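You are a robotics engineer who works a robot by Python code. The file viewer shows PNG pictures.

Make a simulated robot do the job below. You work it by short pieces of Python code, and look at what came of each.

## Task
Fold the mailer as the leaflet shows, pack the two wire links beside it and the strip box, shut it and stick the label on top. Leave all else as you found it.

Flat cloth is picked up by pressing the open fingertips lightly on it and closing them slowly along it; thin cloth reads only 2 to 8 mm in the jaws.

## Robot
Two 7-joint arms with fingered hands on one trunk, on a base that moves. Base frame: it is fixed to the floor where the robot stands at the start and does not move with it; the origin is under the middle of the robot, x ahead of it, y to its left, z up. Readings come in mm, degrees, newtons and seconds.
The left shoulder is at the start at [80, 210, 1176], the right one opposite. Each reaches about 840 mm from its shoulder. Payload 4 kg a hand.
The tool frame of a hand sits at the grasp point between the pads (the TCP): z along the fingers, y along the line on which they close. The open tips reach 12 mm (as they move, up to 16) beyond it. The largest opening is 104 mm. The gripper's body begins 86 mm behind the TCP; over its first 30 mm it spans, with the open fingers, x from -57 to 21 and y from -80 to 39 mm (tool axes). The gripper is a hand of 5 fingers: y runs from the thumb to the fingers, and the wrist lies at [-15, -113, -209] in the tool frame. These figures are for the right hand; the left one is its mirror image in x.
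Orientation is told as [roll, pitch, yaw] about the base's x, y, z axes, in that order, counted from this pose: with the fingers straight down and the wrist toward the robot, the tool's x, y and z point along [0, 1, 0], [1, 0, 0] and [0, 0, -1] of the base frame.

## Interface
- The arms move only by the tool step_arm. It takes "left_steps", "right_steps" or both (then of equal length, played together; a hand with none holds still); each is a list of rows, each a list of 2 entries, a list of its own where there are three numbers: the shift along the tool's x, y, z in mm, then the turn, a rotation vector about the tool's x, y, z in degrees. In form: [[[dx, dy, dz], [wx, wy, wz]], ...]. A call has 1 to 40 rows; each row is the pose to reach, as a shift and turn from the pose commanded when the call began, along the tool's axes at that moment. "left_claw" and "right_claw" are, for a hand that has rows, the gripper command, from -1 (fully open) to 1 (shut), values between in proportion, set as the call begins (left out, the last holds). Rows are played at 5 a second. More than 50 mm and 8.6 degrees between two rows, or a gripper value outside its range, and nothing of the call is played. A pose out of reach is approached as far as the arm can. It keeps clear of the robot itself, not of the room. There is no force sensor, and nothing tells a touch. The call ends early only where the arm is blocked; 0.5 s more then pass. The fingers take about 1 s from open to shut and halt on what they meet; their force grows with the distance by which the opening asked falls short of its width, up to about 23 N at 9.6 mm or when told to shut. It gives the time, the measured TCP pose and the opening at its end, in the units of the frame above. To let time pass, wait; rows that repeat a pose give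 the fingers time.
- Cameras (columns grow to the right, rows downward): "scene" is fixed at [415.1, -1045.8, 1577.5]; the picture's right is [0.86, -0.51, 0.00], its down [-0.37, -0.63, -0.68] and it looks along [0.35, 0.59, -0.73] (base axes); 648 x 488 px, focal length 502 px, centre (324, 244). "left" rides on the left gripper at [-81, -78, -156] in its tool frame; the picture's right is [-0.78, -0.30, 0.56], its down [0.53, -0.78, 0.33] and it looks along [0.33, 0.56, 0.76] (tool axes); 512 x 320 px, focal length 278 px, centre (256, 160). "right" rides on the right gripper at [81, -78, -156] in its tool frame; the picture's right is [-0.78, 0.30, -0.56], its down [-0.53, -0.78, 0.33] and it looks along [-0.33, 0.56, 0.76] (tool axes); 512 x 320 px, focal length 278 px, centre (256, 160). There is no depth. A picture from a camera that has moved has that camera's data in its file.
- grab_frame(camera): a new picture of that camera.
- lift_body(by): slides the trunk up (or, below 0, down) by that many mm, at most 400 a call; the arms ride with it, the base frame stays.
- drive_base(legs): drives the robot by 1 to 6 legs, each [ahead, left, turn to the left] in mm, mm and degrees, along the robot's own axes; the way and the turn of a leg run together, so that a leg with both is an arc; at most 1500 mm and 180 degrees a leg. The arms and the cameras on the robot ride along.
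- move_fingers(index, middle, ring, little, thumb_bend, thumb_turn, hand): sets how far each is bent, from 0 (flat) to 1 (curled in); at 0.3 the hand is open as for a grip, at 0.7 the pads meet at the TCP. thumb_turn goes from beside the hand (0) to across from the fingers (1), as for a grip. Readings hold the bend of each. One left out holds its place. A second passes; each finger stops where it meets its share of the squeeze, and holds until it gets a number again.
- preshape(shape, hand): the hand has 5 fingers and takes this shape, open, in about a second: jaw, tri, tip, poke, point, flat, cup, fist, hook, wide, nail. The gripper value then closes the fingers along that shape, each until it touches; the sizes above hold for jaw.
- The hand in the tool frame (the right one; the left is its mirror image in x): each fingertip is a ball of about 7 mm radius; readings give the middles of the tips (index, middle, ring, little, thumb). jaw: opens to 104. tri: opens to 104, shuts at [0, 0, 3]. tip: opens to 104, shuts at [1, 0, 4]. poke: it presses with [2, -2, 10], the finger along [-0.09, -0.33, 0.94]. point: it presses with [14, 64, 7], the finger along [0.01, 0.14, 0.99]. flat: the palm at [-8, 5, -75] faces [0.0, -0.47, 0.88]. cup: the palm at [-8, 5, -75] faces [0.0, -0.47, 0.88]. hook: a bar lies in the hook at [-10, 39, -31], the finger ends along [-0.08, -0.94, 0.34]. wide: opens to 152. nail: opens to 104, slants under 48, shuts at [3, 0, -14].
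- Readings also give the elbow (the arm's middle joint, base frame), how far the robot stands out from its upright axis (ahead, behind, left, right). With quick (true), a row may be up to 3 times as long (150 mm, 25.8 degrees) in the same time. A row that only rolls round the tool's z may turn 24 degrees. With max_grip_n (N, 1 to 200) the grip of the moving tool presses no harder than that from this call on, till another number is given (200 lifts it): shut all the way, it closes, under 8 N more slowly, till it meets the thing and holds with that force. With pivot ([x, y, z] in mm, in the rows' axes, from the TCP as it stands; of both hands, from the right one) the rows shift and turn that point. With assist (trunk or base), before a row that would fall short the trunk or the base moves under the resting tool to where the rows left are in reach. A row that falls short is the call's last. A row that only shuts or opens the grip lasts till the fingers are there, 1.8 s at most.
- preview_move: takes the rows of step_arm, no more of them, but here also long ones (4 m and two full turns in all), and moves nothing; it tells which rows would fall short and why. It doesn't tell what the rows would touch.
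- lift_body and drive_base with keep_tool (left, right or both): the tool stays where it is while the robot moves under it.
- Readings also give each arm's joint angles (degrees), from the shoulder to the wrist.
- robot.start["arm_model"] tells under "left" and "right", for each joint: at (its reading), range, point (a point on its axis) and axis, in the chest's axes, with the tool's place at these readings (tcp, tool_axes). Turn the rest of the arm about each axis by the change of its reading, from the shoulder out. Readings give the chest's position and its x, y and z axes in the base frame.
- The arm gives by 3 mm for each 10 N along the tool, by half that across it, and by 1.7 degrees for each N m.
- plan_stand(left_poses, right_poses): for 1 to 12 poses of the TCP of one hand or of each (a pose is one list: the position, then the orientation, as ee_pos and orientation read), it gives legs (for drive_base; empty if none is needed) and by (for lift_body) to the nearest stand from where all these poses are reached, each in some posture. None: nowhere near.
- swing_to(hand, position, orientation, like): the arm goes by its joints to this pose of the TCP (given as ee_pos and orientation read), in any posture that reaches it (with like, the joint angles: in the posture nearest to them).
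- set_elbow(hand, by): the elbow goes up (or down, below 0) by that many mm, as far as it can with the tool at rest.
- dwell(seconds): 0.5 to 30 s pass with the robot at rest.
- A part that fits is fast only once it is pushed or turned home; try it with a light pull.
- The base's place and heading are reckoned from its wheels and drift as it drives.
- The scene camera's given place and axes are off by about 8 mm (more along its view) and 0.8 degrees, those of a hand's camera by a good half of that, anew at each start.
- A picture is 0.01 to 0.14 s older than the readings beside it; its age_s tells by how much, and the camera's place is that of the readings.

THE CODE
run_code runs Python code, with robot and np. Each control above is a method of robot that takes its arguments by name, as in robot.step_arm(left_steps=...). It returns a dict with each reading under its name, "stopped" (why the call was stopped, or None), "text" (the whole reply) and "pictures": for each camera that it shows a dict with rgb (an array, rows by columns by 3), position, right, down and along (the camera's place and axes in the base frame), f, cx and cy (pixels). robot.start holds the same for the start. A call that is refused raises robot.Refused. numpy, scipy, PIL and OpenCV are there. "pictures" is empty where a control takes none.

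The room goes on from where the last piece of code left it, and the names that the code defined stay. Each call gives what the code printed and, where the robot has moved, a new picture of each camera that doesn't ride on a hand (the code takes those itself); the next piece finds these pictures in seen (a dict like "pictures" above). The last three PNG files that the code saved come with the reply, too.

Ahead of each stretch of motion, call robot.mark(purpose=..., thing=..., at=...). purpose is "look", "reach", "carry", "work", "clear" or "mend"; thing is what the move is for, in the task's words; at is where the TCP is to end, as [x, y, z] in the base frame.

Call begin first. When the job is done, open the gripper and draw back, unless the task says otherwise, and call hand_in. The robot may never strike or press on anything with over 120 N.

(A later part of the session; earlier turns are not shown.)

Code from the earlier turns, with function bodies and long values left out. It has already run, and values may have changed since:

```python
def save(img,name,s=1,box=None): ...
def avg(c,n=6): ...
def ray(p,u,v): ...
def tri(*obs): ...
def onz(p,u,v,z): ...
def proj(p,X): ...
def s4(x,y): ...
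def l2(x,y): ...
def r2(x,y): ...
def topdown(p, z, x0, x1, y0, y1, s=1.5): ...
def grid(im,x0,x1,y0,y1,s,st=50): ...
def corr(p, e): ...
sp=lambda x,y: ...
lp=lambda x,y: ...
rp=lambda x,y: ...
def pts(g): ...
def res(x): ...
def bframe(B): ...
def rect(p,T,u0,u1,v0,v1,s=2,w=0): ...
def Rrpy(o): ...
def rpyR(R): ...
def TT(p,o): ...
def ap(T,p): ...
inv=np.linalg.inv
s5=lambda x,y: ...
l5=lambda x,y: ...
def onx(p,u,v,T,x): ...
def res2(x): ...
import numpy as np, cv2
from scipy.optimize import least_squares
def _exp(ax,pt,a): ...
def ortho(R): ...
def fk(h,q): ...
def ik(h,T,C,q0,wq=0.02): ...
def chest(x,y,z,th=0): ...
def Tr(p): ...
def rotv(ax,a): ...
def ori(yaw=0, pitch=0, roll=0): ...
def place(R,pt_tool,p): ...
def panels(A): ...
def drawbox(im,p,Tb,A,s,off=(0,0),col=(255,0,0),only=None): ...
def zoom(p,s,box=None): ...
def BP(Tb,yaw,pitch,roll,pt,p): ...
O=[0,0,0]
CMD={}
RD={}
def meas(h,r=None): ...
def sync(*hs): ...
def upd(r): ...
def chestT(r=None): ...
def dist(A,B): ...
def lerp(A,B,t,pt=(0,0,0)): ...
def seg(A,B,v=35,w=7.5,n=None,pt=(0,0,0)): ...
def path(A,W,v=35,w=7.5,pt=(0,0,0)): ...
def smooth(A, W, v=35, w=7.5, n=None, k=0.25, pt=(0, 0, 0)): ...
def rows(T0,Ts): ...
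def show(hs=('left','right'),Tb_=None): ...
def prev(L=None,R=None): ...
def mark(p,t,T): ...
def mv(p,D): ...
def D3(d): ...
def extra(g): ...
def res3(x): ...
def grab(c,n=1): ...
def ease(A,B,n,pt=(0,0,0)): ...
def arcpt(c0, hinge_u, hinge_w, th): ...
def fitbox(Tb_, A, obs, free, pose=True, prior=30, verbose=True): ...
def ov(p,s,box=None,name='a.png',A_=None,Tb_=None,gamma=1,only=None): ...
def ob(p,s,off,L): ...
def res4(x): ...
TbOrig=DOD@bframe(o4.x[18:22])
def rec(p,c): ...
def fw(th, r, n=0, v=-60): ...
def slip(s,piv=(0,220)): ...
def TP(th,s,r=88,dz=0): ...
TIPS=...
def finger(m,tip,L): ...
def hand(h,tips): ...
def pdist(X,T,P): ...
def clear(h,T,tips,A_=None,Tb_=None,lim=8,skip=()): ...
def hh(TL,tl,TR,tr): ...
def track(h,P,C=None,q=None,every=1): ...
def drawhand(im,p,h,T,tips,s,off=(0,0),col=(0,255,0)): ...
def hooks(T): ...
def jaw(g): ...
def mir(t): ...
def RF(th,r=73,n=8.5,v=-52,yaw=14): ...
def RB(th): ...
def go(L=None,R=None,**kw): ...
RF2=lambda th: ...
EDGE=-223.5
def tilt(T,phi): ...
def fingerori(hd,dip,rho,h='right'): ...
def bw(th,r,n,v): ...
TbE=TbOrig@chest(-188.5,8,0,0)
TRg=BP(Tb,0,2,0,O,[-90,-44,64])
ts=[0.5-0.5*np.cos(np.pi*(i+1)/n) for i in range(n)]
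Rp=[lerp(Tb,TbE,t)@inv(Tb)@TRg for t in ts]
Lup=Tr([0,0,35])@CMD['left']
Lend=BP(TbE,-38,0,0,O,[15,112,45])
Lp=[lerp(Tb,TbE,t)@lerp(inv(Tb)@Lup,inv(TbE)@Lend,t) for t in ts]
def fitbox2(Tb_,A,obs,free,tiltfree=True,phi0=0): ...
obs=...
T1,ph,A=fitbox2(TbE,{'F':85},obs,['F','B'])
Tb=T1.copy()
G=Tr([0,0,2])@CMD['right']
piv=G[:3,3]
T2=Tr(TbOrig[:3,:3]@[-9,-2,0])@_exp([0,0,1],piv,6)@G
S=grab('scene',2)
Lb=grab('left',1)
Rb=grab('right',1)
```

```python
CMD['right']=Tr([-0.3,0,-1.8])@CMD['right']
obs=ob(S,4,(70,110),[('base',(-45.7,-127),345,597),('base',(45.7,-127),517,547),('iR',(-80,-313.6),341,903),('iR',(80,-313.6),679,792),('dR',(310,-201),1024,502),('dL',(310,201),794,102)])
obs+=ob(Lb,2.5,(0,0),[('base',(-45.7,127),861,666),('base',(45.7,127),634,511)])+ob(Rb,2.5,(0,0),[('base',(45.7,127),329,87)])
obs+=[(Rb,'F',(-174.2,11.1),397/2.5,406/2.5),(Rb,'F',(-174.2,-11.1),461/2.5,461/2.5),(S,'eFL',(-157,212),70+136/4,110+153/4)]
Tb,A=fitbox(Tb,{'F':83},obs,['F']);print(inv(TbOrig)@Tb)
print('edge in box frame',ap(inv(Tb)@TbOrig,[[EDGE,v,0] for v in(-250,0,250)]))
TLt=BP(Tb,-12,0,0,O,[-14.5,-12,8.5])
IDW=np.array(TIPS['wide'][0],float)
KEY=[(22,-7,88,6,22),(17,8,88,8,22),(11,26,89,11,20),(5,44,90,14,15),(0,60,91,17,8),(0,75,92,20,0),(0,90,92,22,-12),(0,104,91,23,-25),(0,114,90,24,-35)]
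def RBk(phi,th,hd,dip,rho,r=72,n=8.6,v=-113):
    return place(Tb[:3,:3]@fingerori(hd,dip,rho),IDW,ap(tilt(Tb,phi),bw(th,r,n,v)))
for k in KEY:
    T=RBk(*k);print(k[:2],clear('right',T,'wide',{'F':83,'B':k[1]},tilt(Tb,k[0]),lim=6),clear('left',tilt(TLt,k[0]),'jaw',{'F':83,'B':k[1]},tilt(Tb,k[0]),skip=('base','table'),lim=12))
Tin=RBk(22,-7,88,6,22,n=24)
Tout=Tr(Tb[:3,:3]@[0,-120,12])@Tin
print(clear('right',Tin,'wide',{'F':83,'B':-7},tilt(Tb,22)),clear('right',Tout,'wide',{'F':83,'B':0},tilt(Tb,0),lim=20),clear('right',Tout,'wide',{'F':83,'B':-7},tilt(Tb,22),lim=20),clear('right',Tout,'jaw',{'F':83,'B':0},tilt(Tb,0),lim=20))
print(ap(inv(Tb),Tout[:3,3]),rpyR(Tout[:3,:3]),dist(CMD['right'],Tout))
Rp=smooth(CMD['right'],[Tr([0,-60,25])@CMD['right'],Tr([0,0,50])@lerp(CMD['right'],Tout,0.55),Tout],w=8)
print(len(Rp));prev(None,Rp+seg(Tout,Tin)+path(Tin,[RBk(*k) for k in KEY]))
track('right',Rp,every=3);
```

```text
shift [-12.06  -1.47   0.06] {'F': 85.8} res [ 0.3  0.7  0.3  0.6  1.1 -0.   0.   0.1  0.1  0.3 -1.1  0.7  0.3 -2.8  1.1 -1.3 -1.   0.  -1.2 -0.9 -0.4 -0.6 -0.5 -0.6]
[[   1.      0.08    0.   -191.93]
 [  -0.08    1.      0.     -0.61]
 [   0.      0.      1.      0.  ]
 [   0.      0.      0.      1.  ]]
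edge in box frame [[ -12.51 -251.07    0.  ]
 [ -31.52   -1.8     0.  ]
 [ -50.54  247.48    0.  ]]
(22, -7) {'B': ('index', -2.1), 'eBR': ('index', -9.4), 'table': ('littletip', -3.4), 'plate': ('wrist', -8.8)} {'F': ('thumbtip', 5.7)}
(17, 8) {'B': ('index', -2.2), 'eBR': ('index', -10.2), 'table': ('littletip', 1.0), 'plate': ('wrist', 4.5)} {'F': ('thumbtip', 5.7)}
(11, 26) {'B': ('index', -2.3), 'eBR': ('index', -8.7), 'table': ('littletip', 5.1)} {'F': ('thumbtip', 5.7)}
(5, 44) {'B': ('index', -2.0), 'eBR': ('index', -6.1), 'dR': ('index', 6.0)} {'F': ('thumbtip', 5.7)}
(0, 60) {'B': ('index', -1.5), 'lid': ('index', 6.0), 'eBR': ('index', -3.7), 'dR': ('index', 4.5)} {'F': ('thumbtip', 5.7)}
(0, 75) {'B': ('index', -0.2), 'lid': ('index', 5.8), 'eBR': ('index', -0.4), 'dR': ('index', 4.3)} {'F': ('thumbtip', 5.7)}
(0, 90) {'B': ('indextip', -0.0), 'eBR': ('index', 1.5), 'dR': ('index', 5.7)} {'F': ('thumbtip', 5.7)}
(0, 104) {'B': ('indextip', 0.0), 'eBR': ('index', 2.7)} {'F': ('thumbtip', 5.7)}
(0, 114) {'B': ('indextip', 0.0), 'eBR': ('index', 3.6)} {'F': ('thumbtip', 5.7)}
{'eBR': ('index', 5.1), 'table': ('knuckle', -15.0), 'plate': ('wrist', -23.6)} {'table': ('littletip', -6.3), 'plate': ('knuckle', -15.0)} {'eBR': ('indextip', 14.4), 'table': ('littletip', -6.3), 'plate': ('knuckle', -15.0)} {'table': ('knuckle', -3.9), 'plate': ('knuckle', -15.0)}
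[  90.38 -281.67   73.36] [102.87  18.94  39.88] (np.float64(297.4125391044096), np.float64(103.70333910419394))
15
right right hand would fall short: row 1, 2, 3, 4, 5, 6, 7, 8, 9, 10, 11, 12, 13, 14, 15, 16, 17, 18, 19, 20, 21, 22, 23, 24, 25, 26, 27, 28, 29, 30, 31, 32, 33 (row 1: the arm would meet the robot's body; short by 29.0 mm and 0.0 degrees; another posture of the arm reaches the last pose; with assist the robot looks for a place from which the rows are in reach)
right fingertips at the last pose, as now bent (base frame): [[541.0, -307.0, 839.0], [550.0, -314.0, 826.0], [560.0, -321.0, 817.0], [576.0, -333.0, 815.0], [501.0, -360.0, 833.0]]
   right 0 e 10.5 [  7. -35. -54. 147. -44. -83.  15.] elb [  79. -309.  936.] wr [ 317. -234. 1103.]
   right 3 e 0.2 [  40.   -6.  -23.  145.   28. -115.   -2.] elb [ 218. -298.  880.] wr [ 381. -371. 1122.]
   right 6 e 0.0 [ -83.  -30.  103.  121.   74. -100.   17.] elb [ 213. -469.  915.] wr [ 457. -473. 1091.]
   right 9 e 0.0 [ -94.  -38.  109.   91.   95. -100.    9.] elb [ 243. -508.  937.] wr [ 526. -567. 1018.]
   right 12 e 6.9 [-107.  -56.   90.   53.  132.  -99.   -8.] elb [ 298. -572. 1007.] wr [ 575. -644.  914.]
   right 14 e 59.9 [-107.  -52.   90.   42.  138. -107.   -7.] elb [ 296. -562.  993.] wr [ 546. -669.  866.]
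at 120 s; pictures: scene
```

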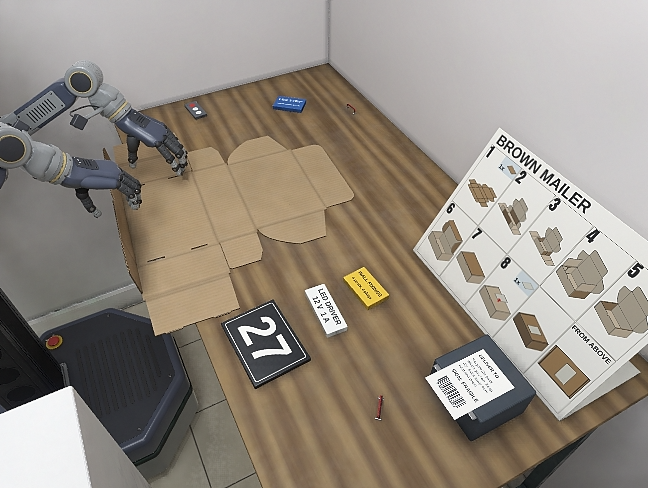

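```python
def pen(c,allow):
    return sum(max(0,allow.get(k,6)-v[1])**2 for k,v in c.items())
C=chestT();qg=np.array([50,40,-60,55,105,-105,-5.])
def best(phi,th,v,n,cands,ear=-5):
    out=[]
    for hd,dip,rho in cands:
        T=RBk(phi,th,hd,dip,rho,n=n,v=v);c=clear('right',T,'wide',{'F':86,'B':th},tilt(Tb,phi),lim=12)
        p=pen(c,{'B':-2,'eBR':ear,'dR':0,'lid':2,'table':8,'plate':10,'driver':10,'fix':10})
        if p<1:
            q,e,J=ik('right',T,C,qg);out.append((round(e+max(0,abs(q[5])-104)+max(0,np.linalg.norm(J[5]-J[1])-565)*.3+0.02*abs(rho-15),1),hd,dip,rho,q.round(0),J[3].round(0),c))
    out.sort(key=lambda x:x[0]);return out[:2]
import itertools
for phi in(28,35):
    for v,n,ear in[(-225,22,3),(-165,22,3),(-113,20,2),(-113,8.6,-9)]:
        print(phi,v,n)
        for b in best(phi,-6,v,n,list(itertools.product([55,65,75,85],[0,6,12,18],[0,20,40,60])),ear): print('    ',b)
```

```text
28 -225 22
     (np.float64(0.5), 75, 18, 40, array([  74.,   40.,  -62.,   54.,  111., -104.,   27.]), array([ 281., -510.,  939.]), {'table': ('littletip', 10.6)})
     (np.float64(5.0), 85, 18, 60, array([  67.,   48.,  -67.,   43.,  121., -108.,   41.]), array([ 316., -536.,  968.]), {})
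28 -165 22
     (np.float64(1.7), 85, 12, 60, array([  65.,   40.,  -63.,   49.,  120., -105.,   43.]), array([ 312., -505.,  940.]), {'eBR': ('index', 3.5)})
     (np.float64(3.1), 85, 12, 40, array([  62.,   42.,  -64.,   46.,  118., -107.,   21.]), array([ 323., -509.,  946.]), {'eBR': ('index', 3.3), 'table': ('littletip', 9.5)})
28 -113 20
28 -113 8.6
35 -225 22
     (np.float64(0.1), 65, 12, 20, array([  83.,   30.,  -57.,   64.,  105., -103.,   12.]), array([ 252., -467.,  911.]), {'iR': ('palm', 8.2)})
     (np.float64(0.1), 65, 18, 20, array([  84.,   30.,  -57.,   70.,  100., -102.,   17.]), array([ 250., -469.,  911.]), {'iR': ('little', 9.4)})
35 -165 22
     (np.float64(1.4), 85, 12, 60, array([  69.,   39.,  -65.,   55.,  121., -104.,   47.]), array([ 299., -506.,  938.]), {'eBR': ('index', 3.4)})
     (np.float64(2.8), 85, 12, 40, array([  66.,   41.,  -65.,   52.,  119., -106.,   25.]), array([ 308., -512.,  944.]), {'eBR': ('index', 3.4)})
35 -113 20
35 -113 8.6
at 120 s; pictures: none, as the robot has not moved
```

```python
def earneed(T,tips,phi,th,h='right',name='eBR',A0={'F':86}):
    for e in range(0,60,2):
        A_=dict(A0);A_.update({'B':th,name:e})
        if clear(h,T,tips,A_,tilt(Tb,phi),lim=100).get(name,(0,99))[1]>-0.5: return e
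KEY=[(30,-6,86,9,55),(24,8,86,10,48),(16,26,87,11,38),(8,44,88,13,28),(0,61,89,16,18),(0,76,90,19,4),(0,90,90,21,-10),(0,103,90,23,-23),(0,113,89,24,-33)]
for k in KEY:
    T=RBk(*k);c=clear('right',T,'wide',{'F':86,'B':k[1]},tilt(Tb,k[0]),lim=12);q,e,J=ik('right',T,C,qg)
    print(k[:2],c,'ear',earneed(T,'wide',k[0],k[1]),round(e,1),q.round(0),J[3].round(0))
Tpre=RBk(30,-6,73,18,40,n=24,v=-232);Tmid=RBk(30,-6,84,12,54,n=22,v=-168);Tin=RBk(30,-6,86,9,55,n=17,v=-116)
for T in(Tpre,lerp(Tpre,Tmid,.5,IDW),Tmid,Tin): print(clear('right',T,'wide',{'F':86,'B':-6},tilt(Tb,30),lim=12),clear('right',T,'wide',{'F':86,'B':0},tilt(Tb,0),lim=12))
for ph in(5,10,15,20,25): print(ph,clear('right',Tpre,'wide',{'F':86,'B':-min(ph,5)},tilt(Tb,ph),lim=15))
Twait=Tr([0,0,45])@Tpre
print('wait',clear('right',Twait,'jaw',{'F':86},Tb,lim=20),[clear('right',Twait,'wide',{'F':86,'B':-5},tilt(Tb,ph),lim=15) for ph in(10,20,30)])
W=[Tr([45,-50,3])@CMD['right'],Tr([0,-30,55])@lerp(CMD['right'],Twait,0.55),Twait]
Rp=smooth(CMD['right'],W,w=8);print(len(Rp))
print([clear('right',T,'jaw',{'F':86},lim=12) for T in Rp])
FULL=Rp[1::2]+[Twait,Tpre,Tmid,Tin]+[RBk(*k) for k in KEY]
print(robot.preview_move(right_steps=rows(CMD['right'],FULL))['text'])
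TLt=BP(Tb,-20,0,0,O,[-17,-12,8.5])
print(clear('left',TLt,'jaw',{'F':86,'B':117},Tb,lim=15),ap(inv(Tb)@TLt,mir(TIPS['jaw'])))
print(robot.preview_move(left_steps=rows(CMD['left'],[Tr([0,0,30])@TLt,TLt]+[tilt(TLt,p) for p in(8,16,24,30)]))['text'])
```

```text
(30, -6) {'B': ('index', -2.6), 'lid': ('index', 9.0), 'eBR': ('knuckle', -13.1), 'dR': ('index', 10.7), 'oR': ('little', 11.2)} ear None 0.0 [  64.   34.  -61.   58.  118. -102.   43.] [ 305. -480.  922.]
(24, 8) {'B': ('index', -2.6), 'lid': ('index', 8.7), 'eBR': ('index', -11.5), 'dR': ('index', 10.1)} ear None 0.0 [  63.   35.  -61.   57.  117. -102.   36.] [ 310. -483.  925.]
(16, 26) {'B': ('index', -2.3), 'lid': ('index', 8.0), 'eBR': ('index', -10.8), 'dR': ('index', 9.1)} ear None 0.0 [  61.   37.  -62.   55.  116. -103.   25.] [ 318. -489.  930.]
(8, 44) {'B': ('index', -2.0), 'lid': ('index', 7.3), 'eBR': ('index', -7.4), 'dR': ('index', 7.5)} ear None 0.0 [  60.   38.  -63.   55.  113. -104.   15.] [ 322. -493.  934.]
(0, 61) {'B': ('index', -1.6), 'lid': ('index', 6.5), 'eBR': ('index', -4.7), 'dR': ('index', 5.7), 'table': ('littletip', 9.5)} ear None 0.0 [  61.   39.  -64.   57.  109. -103.    6.] [ 322. -496.  936.]
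(0, 76) {'B': ('index', -0.5), 'lid': ('index', 6.0), 'eBR': ('index', -1.1), 'dR': ('index', 4.6)} ear 6 0.0 [  64.   39.  -66.   64.  105. -104.   -4.] [ 312. -501.  937.]
(0, 90) {'B': ('indextip', -0.0), 'lid': ('index', 6.2), 'eBR': ('index', 1.0), 'dR': ('index', 5.3)} ear 0 0.0 [  68.   38.  -67.   70.  101. -103.  -14.] [ 299. -501.  935.]
(0, 103) {'B': ('indextip', 0.0), 'lid': ('index', 6.8), 'eBR': ('index', 2.4), 'dR': ('index', 7.0)} ear 0 0.0 [  71.   37.  -69.   76.   96. -103.  -24.] [ 287. -499.  932.]
(0, 113) {'B': ('indextip', 0.0), 'lid': ('index', 7.4), 'eBR': ('index', 3.3), 'dR': ('index', 8.2)} ear 0 0.0 [  75.   35.  -70.   80.   92. -103.  -32.] [ 274. -492.  926.]
{} {}
{'eBR': ('index', 9.7), 'iR': ('palm', 10.2)} {}
{'eBR': ('index', 3.4)} {}
{'B': ('index', 5.9), 'eBR': ('index', -5.4)} {}
5 {'table': ('littletip', 14.1)}
10 {'table': ('littletip', 14.1)}
15 {'eBR': ('middletip', 13.4), 'iR': ('little', 13.8), 'table': ('littletip', 14.1)}
20 {'eBR': ('middletip', 11.6), 'iR': ('little', 10.9), 'table': ('littletip', 14.1)}
25 {'eBR': ('indextip', 13.8), 'iR': ('little', 10.7), 'table': ('littletip', 14.1)}
wait {} [{}, {}, {'eBR': ('middletip', 12.5)}]
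15
[{}, {}, {}, {}, {}, {}, {}, {}, {}, {}, {}, {}, {}, {}, {}]
right hand would fall short: row 1, 2, 3, 4, 5, 6, 7, 8, 9, 10, 11, 12, 13, 14, 15, 16, 17, 18, 19, 20 (row 1: the arm would meet the robot's body; short by 61.0 mm and 5.0 degrees; another posture of the arm reaches the last pose; with assist the robot looks for a place from which the rows are in reach)
right fingertips at the last pose, as now bent (base frame): [[541.0, -306.0, 840.0], [549.0, -313.0, 827.0], [558.0, -321.0, 818.0], [575.0, -333.0, 815.0], [499.0, -358.0, 836.0]]
{'base': ('middletip', -5.5), 'F': ('thumbtip', 5.3), 'B': ('littletip', 13.0), 'lid': ('knuckle', 8.9), 'table': ('middletip', -2.7)} [[ 35.45 -37.48   5.5 ]
 [ 42.2  -21.84   4.5 ]
 [ 48.96  -6.21   8.5 ]
 [ 51.27   8.91  27.5 ]
 [-73.38   8.52   6.5 ]]
every row is in reach
left fingertips at the last pose, as now bent (base frame): [[549.0, -197.0, 818.0], [557.0, -182.0, 821.0], [563.0, -168.0, 828.0], [557.0, -152.0, 846.0], [461.0, -137.0, 766.0]]
at 123 s; pictures: scene
```

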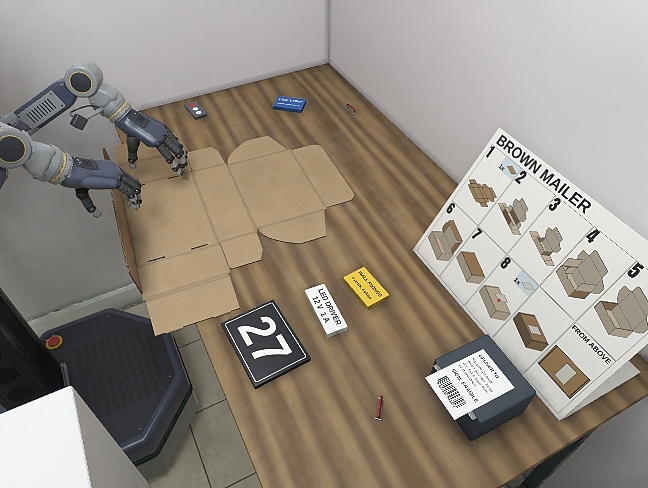

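```python
for d in[(0,0,0),(20,0,0),(45,0,0),(0,-20,0),(20,-20,0),(30,-10,-5),(0,0,-8),(0,0,15)]:
    print(d,robot.preview_move(right_steps=rows(CMD['right'],[Tr(d)@CMD['right']]))['text'].split('\n')[0][:200])
for ax,a in[((0,0,1),8),((0,0,1),-8),((0,1,0),8),((0,1,0),-8),((1,0,0),8),((1,0,0),-8)]:
    T=_exp(ax,CMD['right'][:3,3],a)@CMD['right']
    print(ax,a,robot.preview_move(right_steps=rows(CMD['right'],[Tr([20,0,0])@T]))['text'].split('\n')[0][:200])
print(ap(meas('right'),[81,-78,-156]),ap(meas('right'),[-15,-113,-209]))
```

```text
(0, 0, 0) every row is in reach
(20, 0, 0) every row is in reach
(45, 0, 0) every row is in reach
(0, -20, 0) right hand would fall short: row 1 (row 1: the arm would meet the robot's body; short by 16.0 mm and 0.0 degrees; the last pose is in reach with the trunk moved by 50.0 mm; with assist the robot looks
(20, -20, 0) right hand would fall short: row 1 (row 1: the arm would meet the robot's body; short by 14.0 mm and 0.0 degrees; the last pose is in reach with the trunk moved by 50.0 mm; with assist the robot looks
(30, -10, -5) every row is in reach
(0, 0, -8) every row is in reach
(0, 0, 15) right hand would fall short: row 1 (row 1: the arm would meet the robot's body; short by 9.0 mm and 0.0 degrees; the last pose is in reach with the trunk moved by 50.0 mm; with assist the robot looks 
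(0, 0, 1) 8 every row is in reach
(0, 0, 1) -8 every row is in reach
(0, 1, 0) 8 every row is in reach
(0, 1, 0) -8 every row is in reach
(1, 0, 0) 8 right hand would fall short: row 1 (row 1: the arm would meet the robot's body; short by 14.0 mm and 6.0 degrees; the last pose is in reach with the trunk moved by 50.0 mm; with assist the robot looks
(1, 0, 0) -8 every row is in reach
[ 345.07 -117.31 1041.4 ] [ 312.88 -214.91 1093.24]
at 129 s; pictures: scene
```

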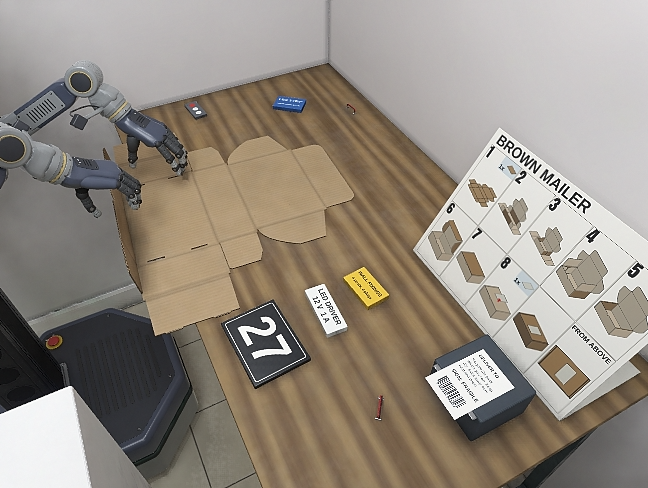

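```python
c=CMD['right']
W=[Tr([70,-8,0])@c,Tr([0,0,45])@Tr([35,10,0])@lerp(c,Twait,0.5),Twait]
Rp=smooth(c,W,w=8);print(len(Rp))
print([clear('right',T,'jaw',{'F':86},lim=12) for T in Rp]);print([clear('right',T,jaw(50),{'F':86},lim=12) for T in Rp[:4]])
FULL=Rp+[Tpre,Tmid,Tin]+[RBk(*k) for k in KEY]
r=robot.preview_move(right_steps=rows(c,FULL));print(r['text'],{k:v for k,v in r.items() if k!='text'})
Lp=smooth(CMD['left'],[BP(Tb,-30,0,0,O,[5,70,50]),Tr([0,0,32])@TLt,Tr([0,0,14])@TLt],n=len(Rp)-5)
Lp=[CMD['left']]*5+Lp
print([hh(a,'jaw',b,'jaw')[0] for a,b in zip(Lp,Rp)],[clear('left',a,'jaw',{'F':86}) for a in Lp])
```

```text
15
[{}, {}, {}, {}, {}, {}, {}, {}, {}, {}, {}, {}, {}, {}, {}]
[{'F': ('thumbtip', 3.5)}, {}, {}, {}]
every row is in reach
right fingertips at the last pose, as now bent (base frame): [[541.0, -306.0, 840.0], [549.0, -313.0, 827.0], [558.0, -321.0, 818.0], [575.0, -333.0, 815.0], [499.0, -358.0, 836.0]] {'stopped': None, 'every row is in reach': '', 'right fingertips at the last pose, as now bent (base frame)': [[541.0, -306.0, 840.0], [549.0, -313.0, 827.0], [558.0, -321.0, 818.0], [575.0, -333.0, 815.0], [499.0, -358.0, 836.0]], 'pictures': {}}
[55, 71, 111, 154, 170, 171, 173, 175, 178, 181, 185, 187, 190, 192, 204] [{}, {}, {}, {}, {}, {}, {}, {}, {}, {}, {}, {}, {}, {}, {'F': ('thumbtip', 6.3)}]
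at 131 s; pictures: scene
```

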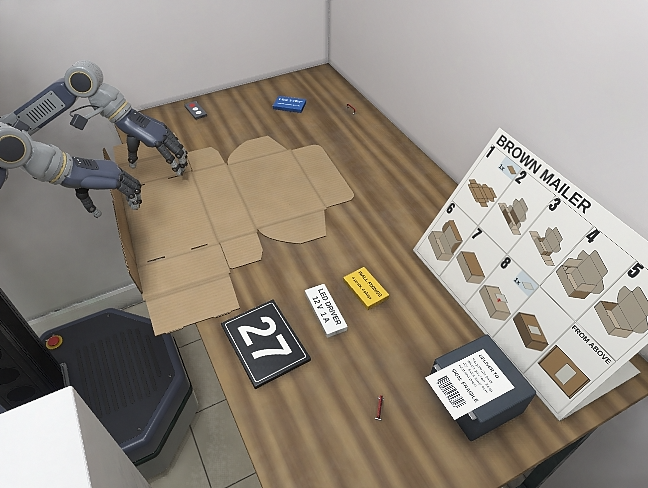

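```python
Rp[0]=Tr([0,0,3])@Rp[0];Rp[1]=Tr([0,0,3])@Rp[1]
mark('reach','mailer back wall',Twait)
go(Lp[:11],Rp[:11],rc=-1);print(RD['r']['right_elbow'],RD['r']['right_joint angles'])
e=RD['r']['right_elbow']
if not RD['r']['stopped'] and (e[1]>-500 or e[0]>380):
    go(Lp[11:],Rp[11:]);upd(robot.preshape(shape='wide',hand='right'))
show()
Rb=grab('right',1);ov(Rb,2.5,None,'a.png',A)
Lb=grab('left',1);ov(Lb,2.5,None,'b.png',A)
```

```text
[288.0, -440.3, 899.1] [68.0, 26.2, -37.9, 97.3, 81.2, -111.8, 37.7]
left tcp(box) [-17.1  -9.8  22.9] err [-0.1  2.2  0.4] [ 0.1  0.1 -0.4] gap 96.2 jaw bend [0.32, 0.3, 0.3, 0.31, 0.33, 0.97]
   tips tool [[-6.3, 57.8, 1.9], [11.1, 59.2, 4.2], [26.8, 60.2, -0.1], [43.3, 56.3, -20.0], [-0.4, -60.6, 2.1]]
   tips box [[34.8, -35.9, 20.9], [42.2, -20.1, 18.6], [48.6, -5.8, 22.9], [50.8, 11.0, 42.9], [-74.1, 10.9, 20.9]]
   q [-23.3, -3.6, -27.2, 116.1, -16.9, -78.9, 23.3] elbow [254.8, 118.8, 875.6]
right tcp(box) [  85.9 -256.8  154.8] err [-0.  -2.3  0.2] [-0.  -0.2  0.1] gap 150.3 wide bend [0.15, 0.18, 0.16, 0.06, 0.0, 1.0]
   tips tool [[6.7, 82.6, -12.9], [-10.7, 80.1, -10.4], [-27.9, 79.1, -12.6], [-44.0, 73.0, -32.3], [0.3, -83.0, -13.3]]
   tips box [[148.8, -234.3, 104.1], [134.5, -233.8, 93.6], [122.9, -236.9, 81.1], [114.3, -258.0, 68.2], [36.0, -303.0, 204.2]]
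   q [74.9, 35.3, -48.8, 65.5, 105.0, -109.0, 38.8] elbow [278.3, -489.3, 924.0]
clock 138.0 chest [194.4, -114.6, 1175.8]
at 140 s; pictures: scene, a.png, b.png
```

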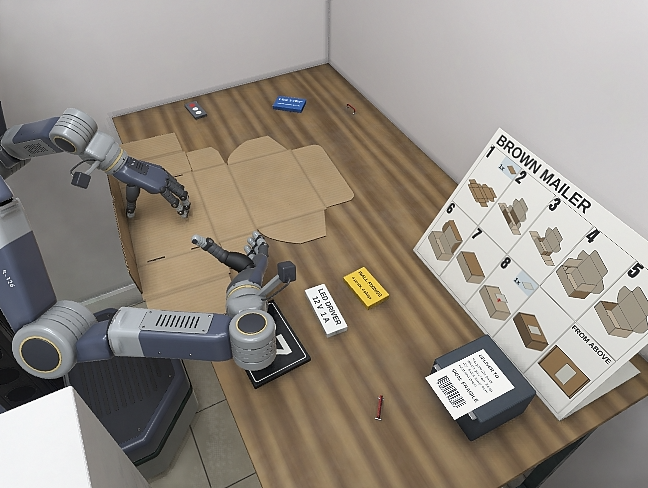

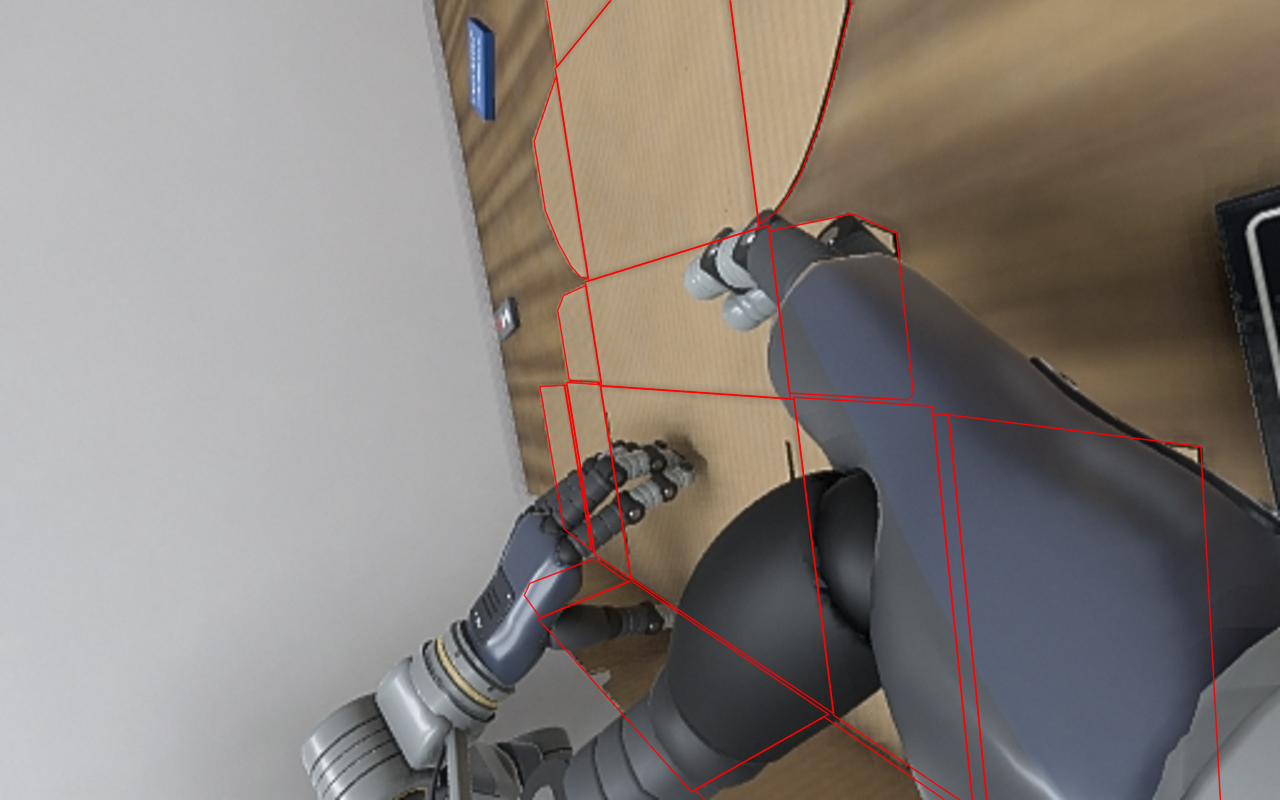

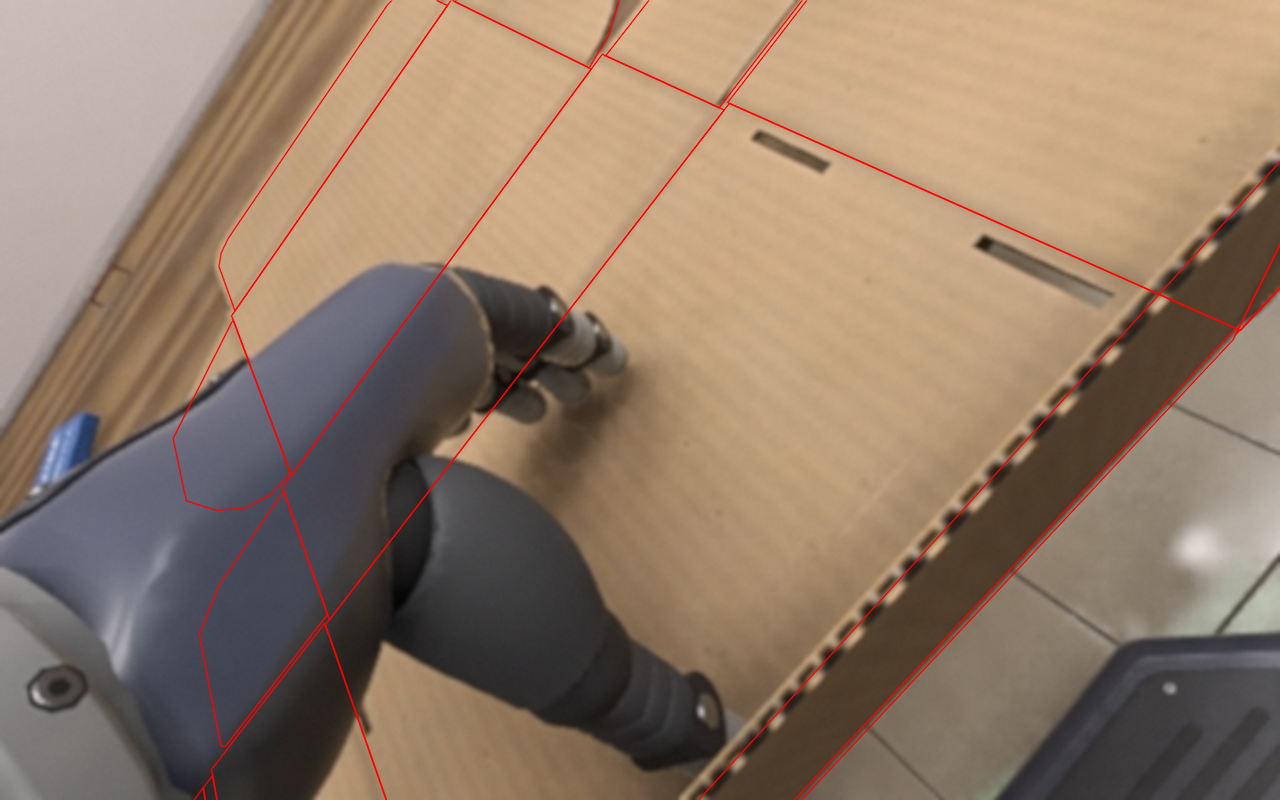

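```python
TLt=BP(Tb,-20,0,0,O,[-16,-13,9.0])
Lp=ease(CMD['left'],TLt,3)+[tilt(TLt,p) for p in(2,6,11,16.5,22,27,30)]
mark('work','mailer back wall',Lp[-1])
go(Lp,None);show(Tb_=tilt(Tb,30),hs=['left'])
Rb=grab('right',1);ov(Rb,2.5,None,'a.png',{'F':86,'B':-6},tilt(Tb,30))
S=grab('scene',2);ov(S,4,(70,70,400,350),'c.png',{'F':86,'B':-6},tilt(Tb,30))
```

```text
left tcp(box) [-17.1 -13.9  12.4] err [-1.1 -0.9  3.4] [0.1 0.1 0.2] gap 99.7 jaw bend [0.32, 0.3, 0.3, 0.31, 0.31, 0.97]
   tips tool [[-6.3, 57.8, 1.9], [11.1, 59.2, 4.2], [26.8, 60.2, -0.1], [43.3, 56.3, -20.0], [-0.4, -60.6, 2.1]]
   tips box [[35.1, -39.4, 10.4], [42.4, -23.5, 8.1], [48.6, -9.1, 12.4], [50.6, 7.7, 32.4], [-74.2, 6.3, 10.5]]
   q [-32.3, -21.7, -31.0, 110.1, -67.1, -51.0, 53.1] elbow [185.3, 174.1, 904.5]
clock 142.7 chest [193.4, -114.3, 1177.0]
at 143 s; pictures: scene, a.png, c.png
```

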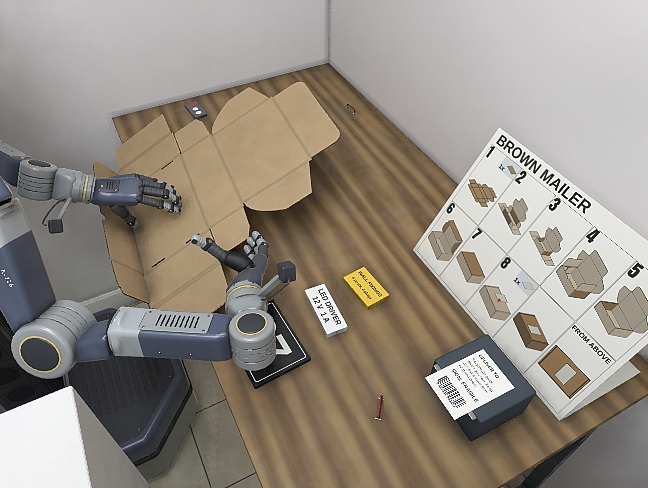

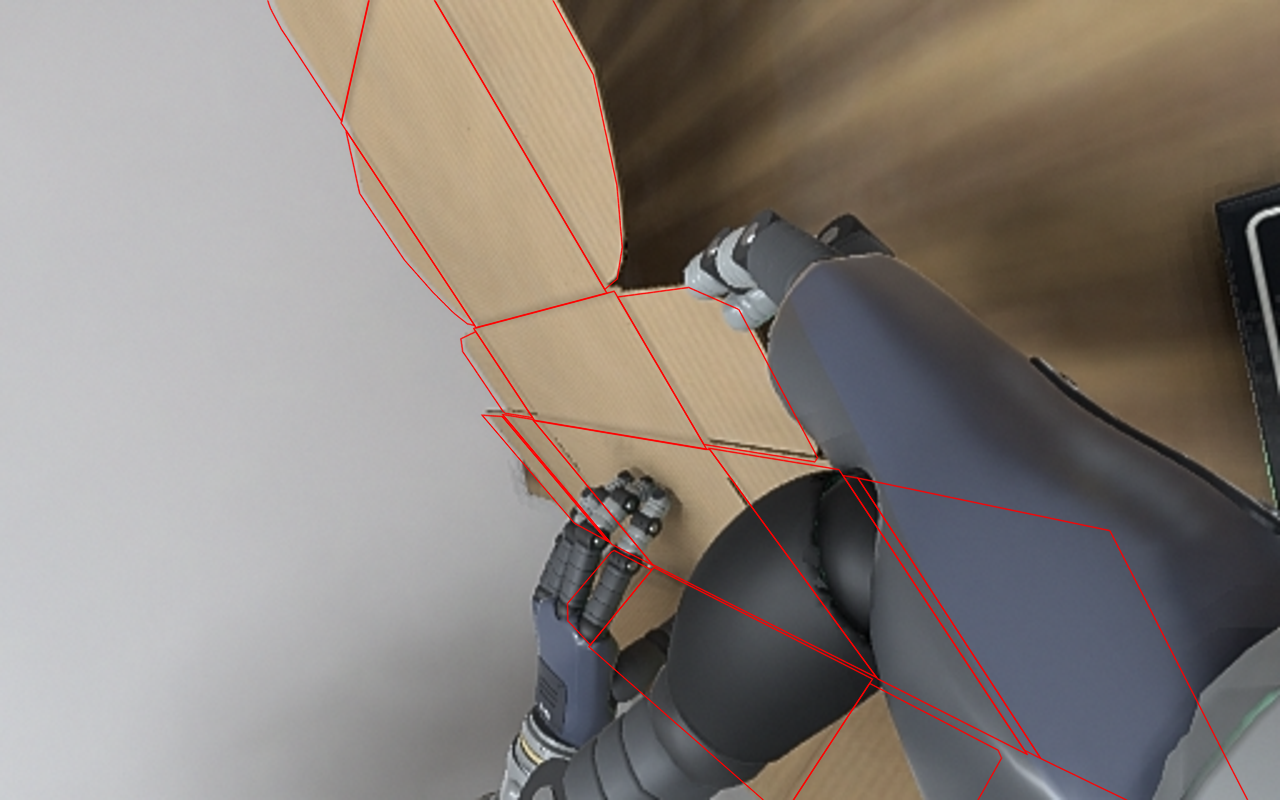

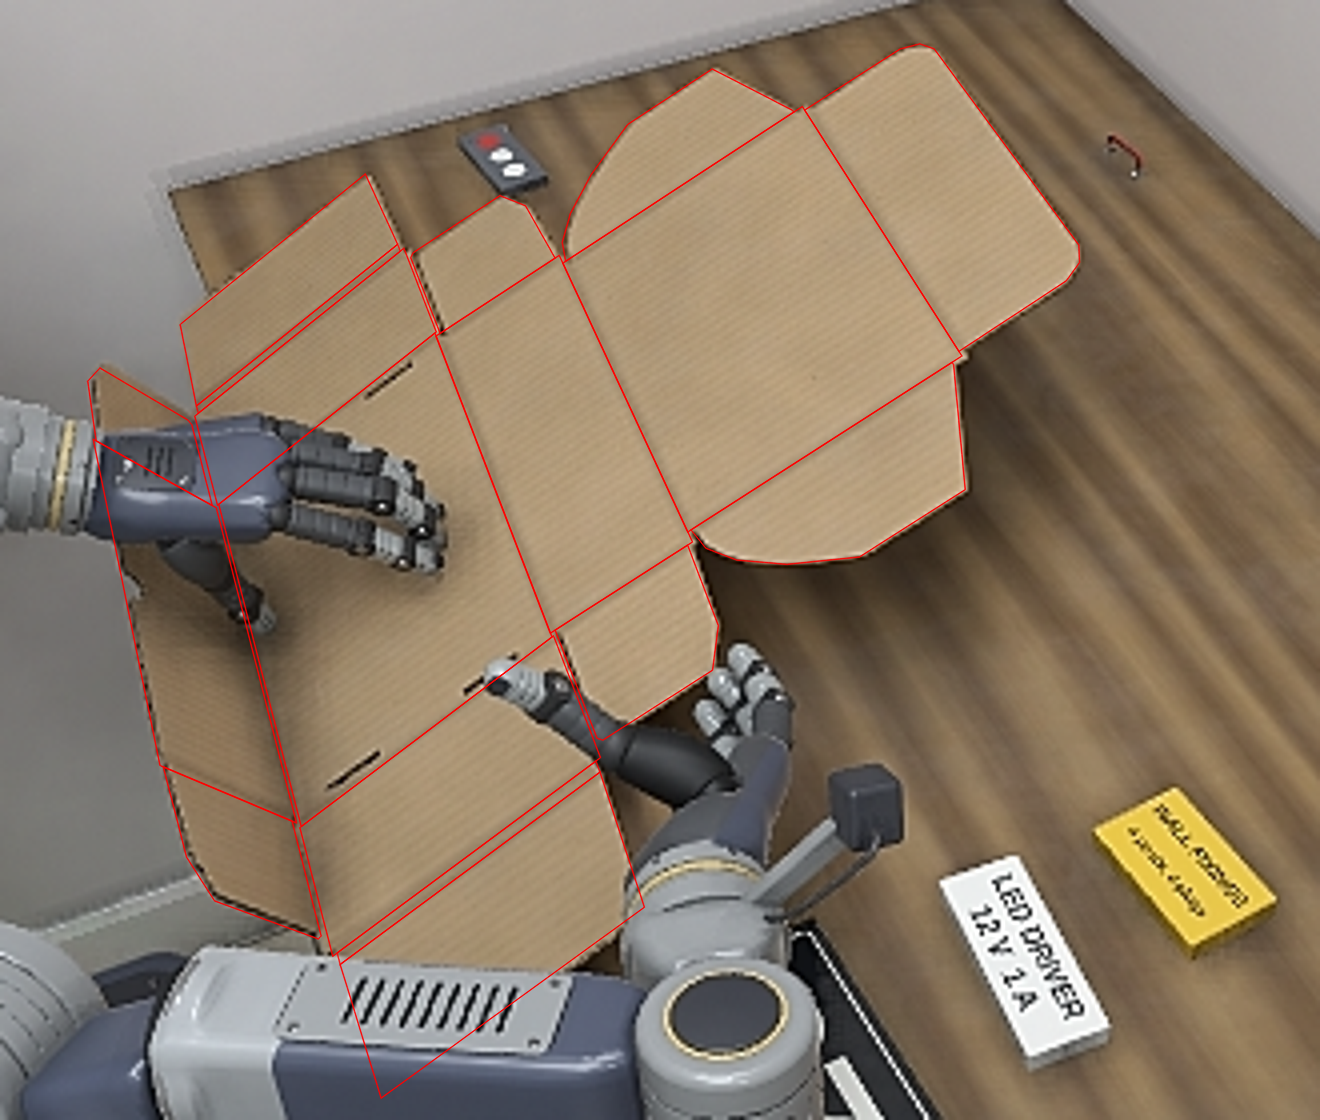

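```python
ins=[lerp(CMD['right'],Tpre,.6,IDW),Tpre]+seg(Tpre,Tmid,n=3,pt=IDW)+seg(Tmid,Tin,n=3,pt=IDW)
mark('reach','mailer back wall',Tin)
go(None,ins);show(['right'],tilt(Tb,30))
Rb=grab('right',1);ov(Rb,2,None,'a.png',{'F':86,'B':-6},tilt(Tb,30))
K=np.array(KEY[:5],float);ts=np.linspace(0,4,11)
KK=[[np.interp(t,np.arange(5),K[:,j]) for j in range(5)] for t in ts]
TLp=BP(Tb,-20,-1.5,0,O,[-15,-13,6.5])
Rp=[RBk(*k) for k in KK];Lp=[tilt(lerp(TLt,TLp,t/4),k[0]) for k,t in zip(KK,ts)]
mark('work','mailer back wall',Rp[-1])
go(Lp,Rp);show()
Rb=grab('right',1);ov(Rb,2,None,'b.png',{'F':86,'B':61})
S=grab('scene',2);ov(S,4,(70,30,400,330),'c.png',{'F':86,'B':61})
```

```text
right tcp(box) [ 148.8 -155.1   48.5] err [ 2.7 -0.1 -1.3] [-0.  -0.2  0.2] gap 150.5 wide bend [0.14, 0.16, 0.13, 0.01, 0.0, 1.0]
   tips tool [[6.2, 82.3, -14.0], [-10.4, 83.0, -12.6], [-27.0, 82.4, -17.4], [-45.2, 76.3, -35.1], [0.0, -83.4, -15.5]]
   tips box [[159.2, -116.7, -25.1], [142.6, -116.0, -26.2], [126.5, -121.1, -30.0], [109.7, -139.8, -37.1], [147.2, -217.5, 106.0]]
   q [58.6, 31.3, -50.5, 55.5, 111.2, -105.9, 42.7] elbow [315.1, -466.6, 914.3]
clock 144.7 chest [194.2, -114.4, 1176.6]
left tcp(box) [-14.6 -12.   14.1] err [0.4 1.  7.6] [-0.6 -1.7 -0. ] gap 100.0 jaw bend [0.32, 0.31, 0.3, 0.31, 0.31, 0.97]
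   tips tool [[-6.3, 57.8, 1.9], [10.9, 56.8, 4.2], [26.8, 60.2, -0.1], [43.3, 56.3, -20.0], [-0.2, -59.7, 0.9]]
   tips box [[37.5, -37.8, 12.5], [42.5, -21.3, 10.2], [51.1, -7.5, 14.5], [53.0, 9.4, 34.4], [-70.8, 8.2, 12.9]]
   q [-24.4, -4.1, -26.2, 114.3, -17.5, -76.4, 24.2] elbow [253.0, 114.8, 880.0]
right tcp(box) [  68.2 -159.9   86.8] err [ 1.5 -0.9 -2.2] [-0.3 -0.1 -0.2] gap 150.5 wide bend [0.15, 0.16, 0.13, 0.01, 0.0, 1.0]
   tips tool [[6.0, 81.2, -12.9], [-10.4, 83.0, -12.6], [-27.0, 82.4, -17.4], [-46.3, 76.0, -34.9], [0.0, -83.4, -15.5]]
   tips box [[131.3, -114.7, 58.9], [127.1, -117.6, 43.2], [124.9, -125.7, 28.1], [127.0, -147.4, 12.4], [25.5, -225.2, 120.0]]
   q [57.1, 34.8, -52.8, 56.8, 101.2, -107.4, 6.7] elbow [327.8, -476.5, 923.0]
clock 147.4 chest [193.9, -114.6, 1176.6]
at 147 s; pictures: scene, a.png, b.png, c.png
```

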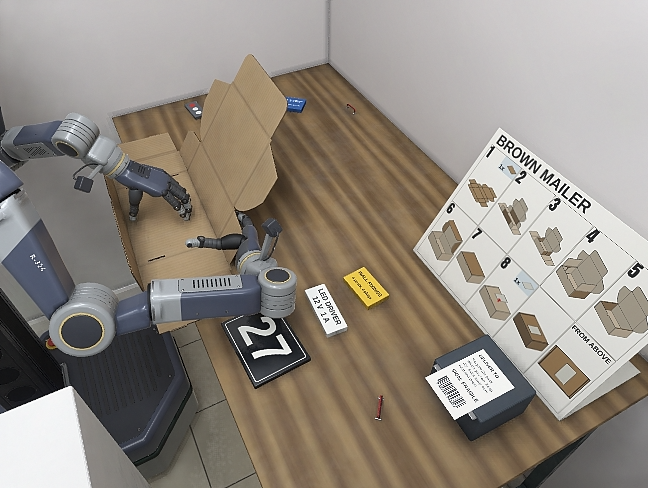

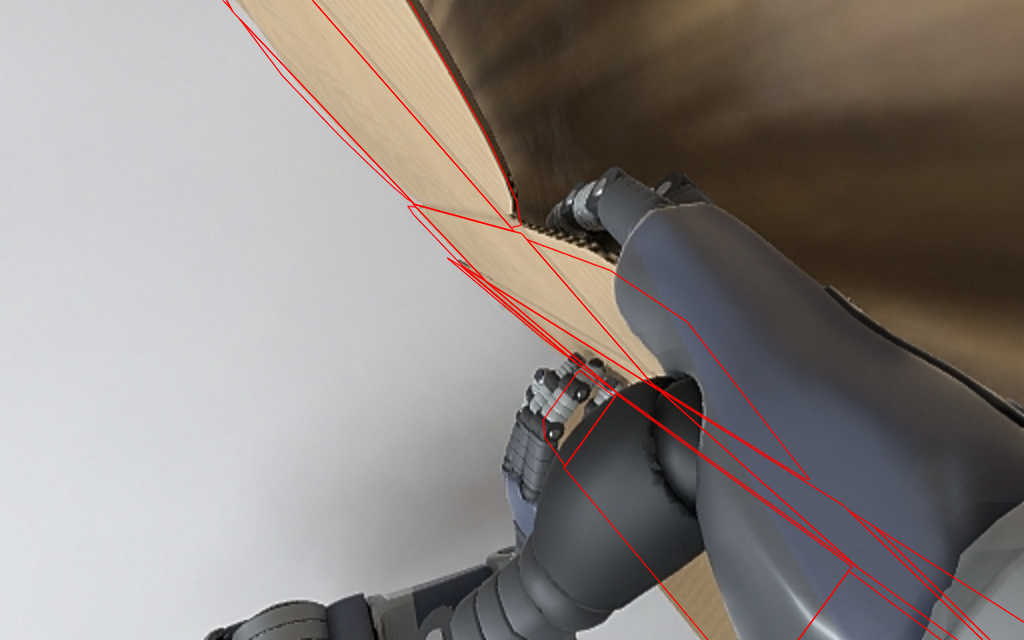

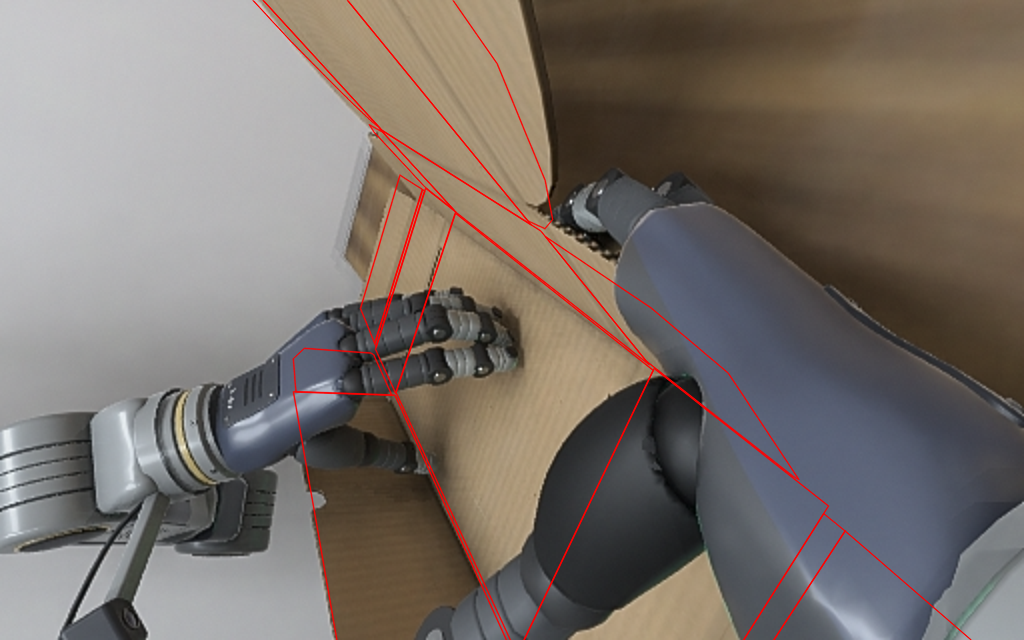

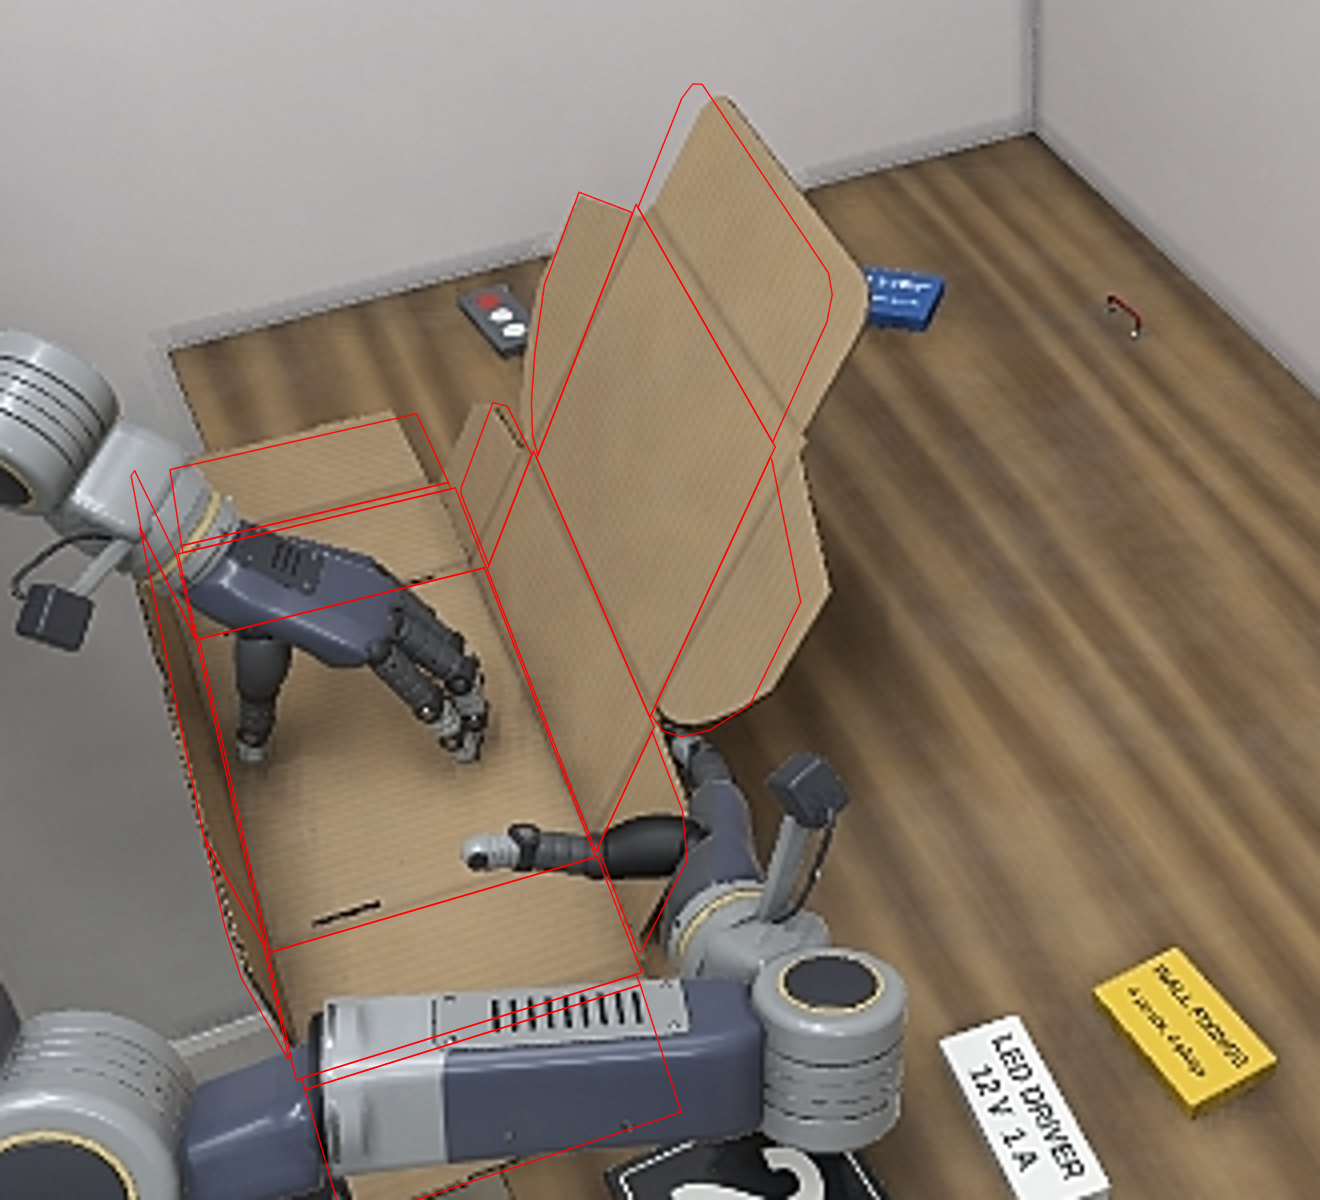

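```python
Lb=grab('left',1);ov(Lb,2.5,None,'b.png')
obs=ob(S,4,(70,30),[('base',(-45.7,-127),347,914),('iL',(80,313.6),391,410),('dR',(310,-201),831,590),('dL',(310,201),580,194),('lid',(344,-119),805,438)])
ov(S,8,(130,180,260,330),'c.png')
```

```text
at 147 s; pictures: b.png, c.png
```

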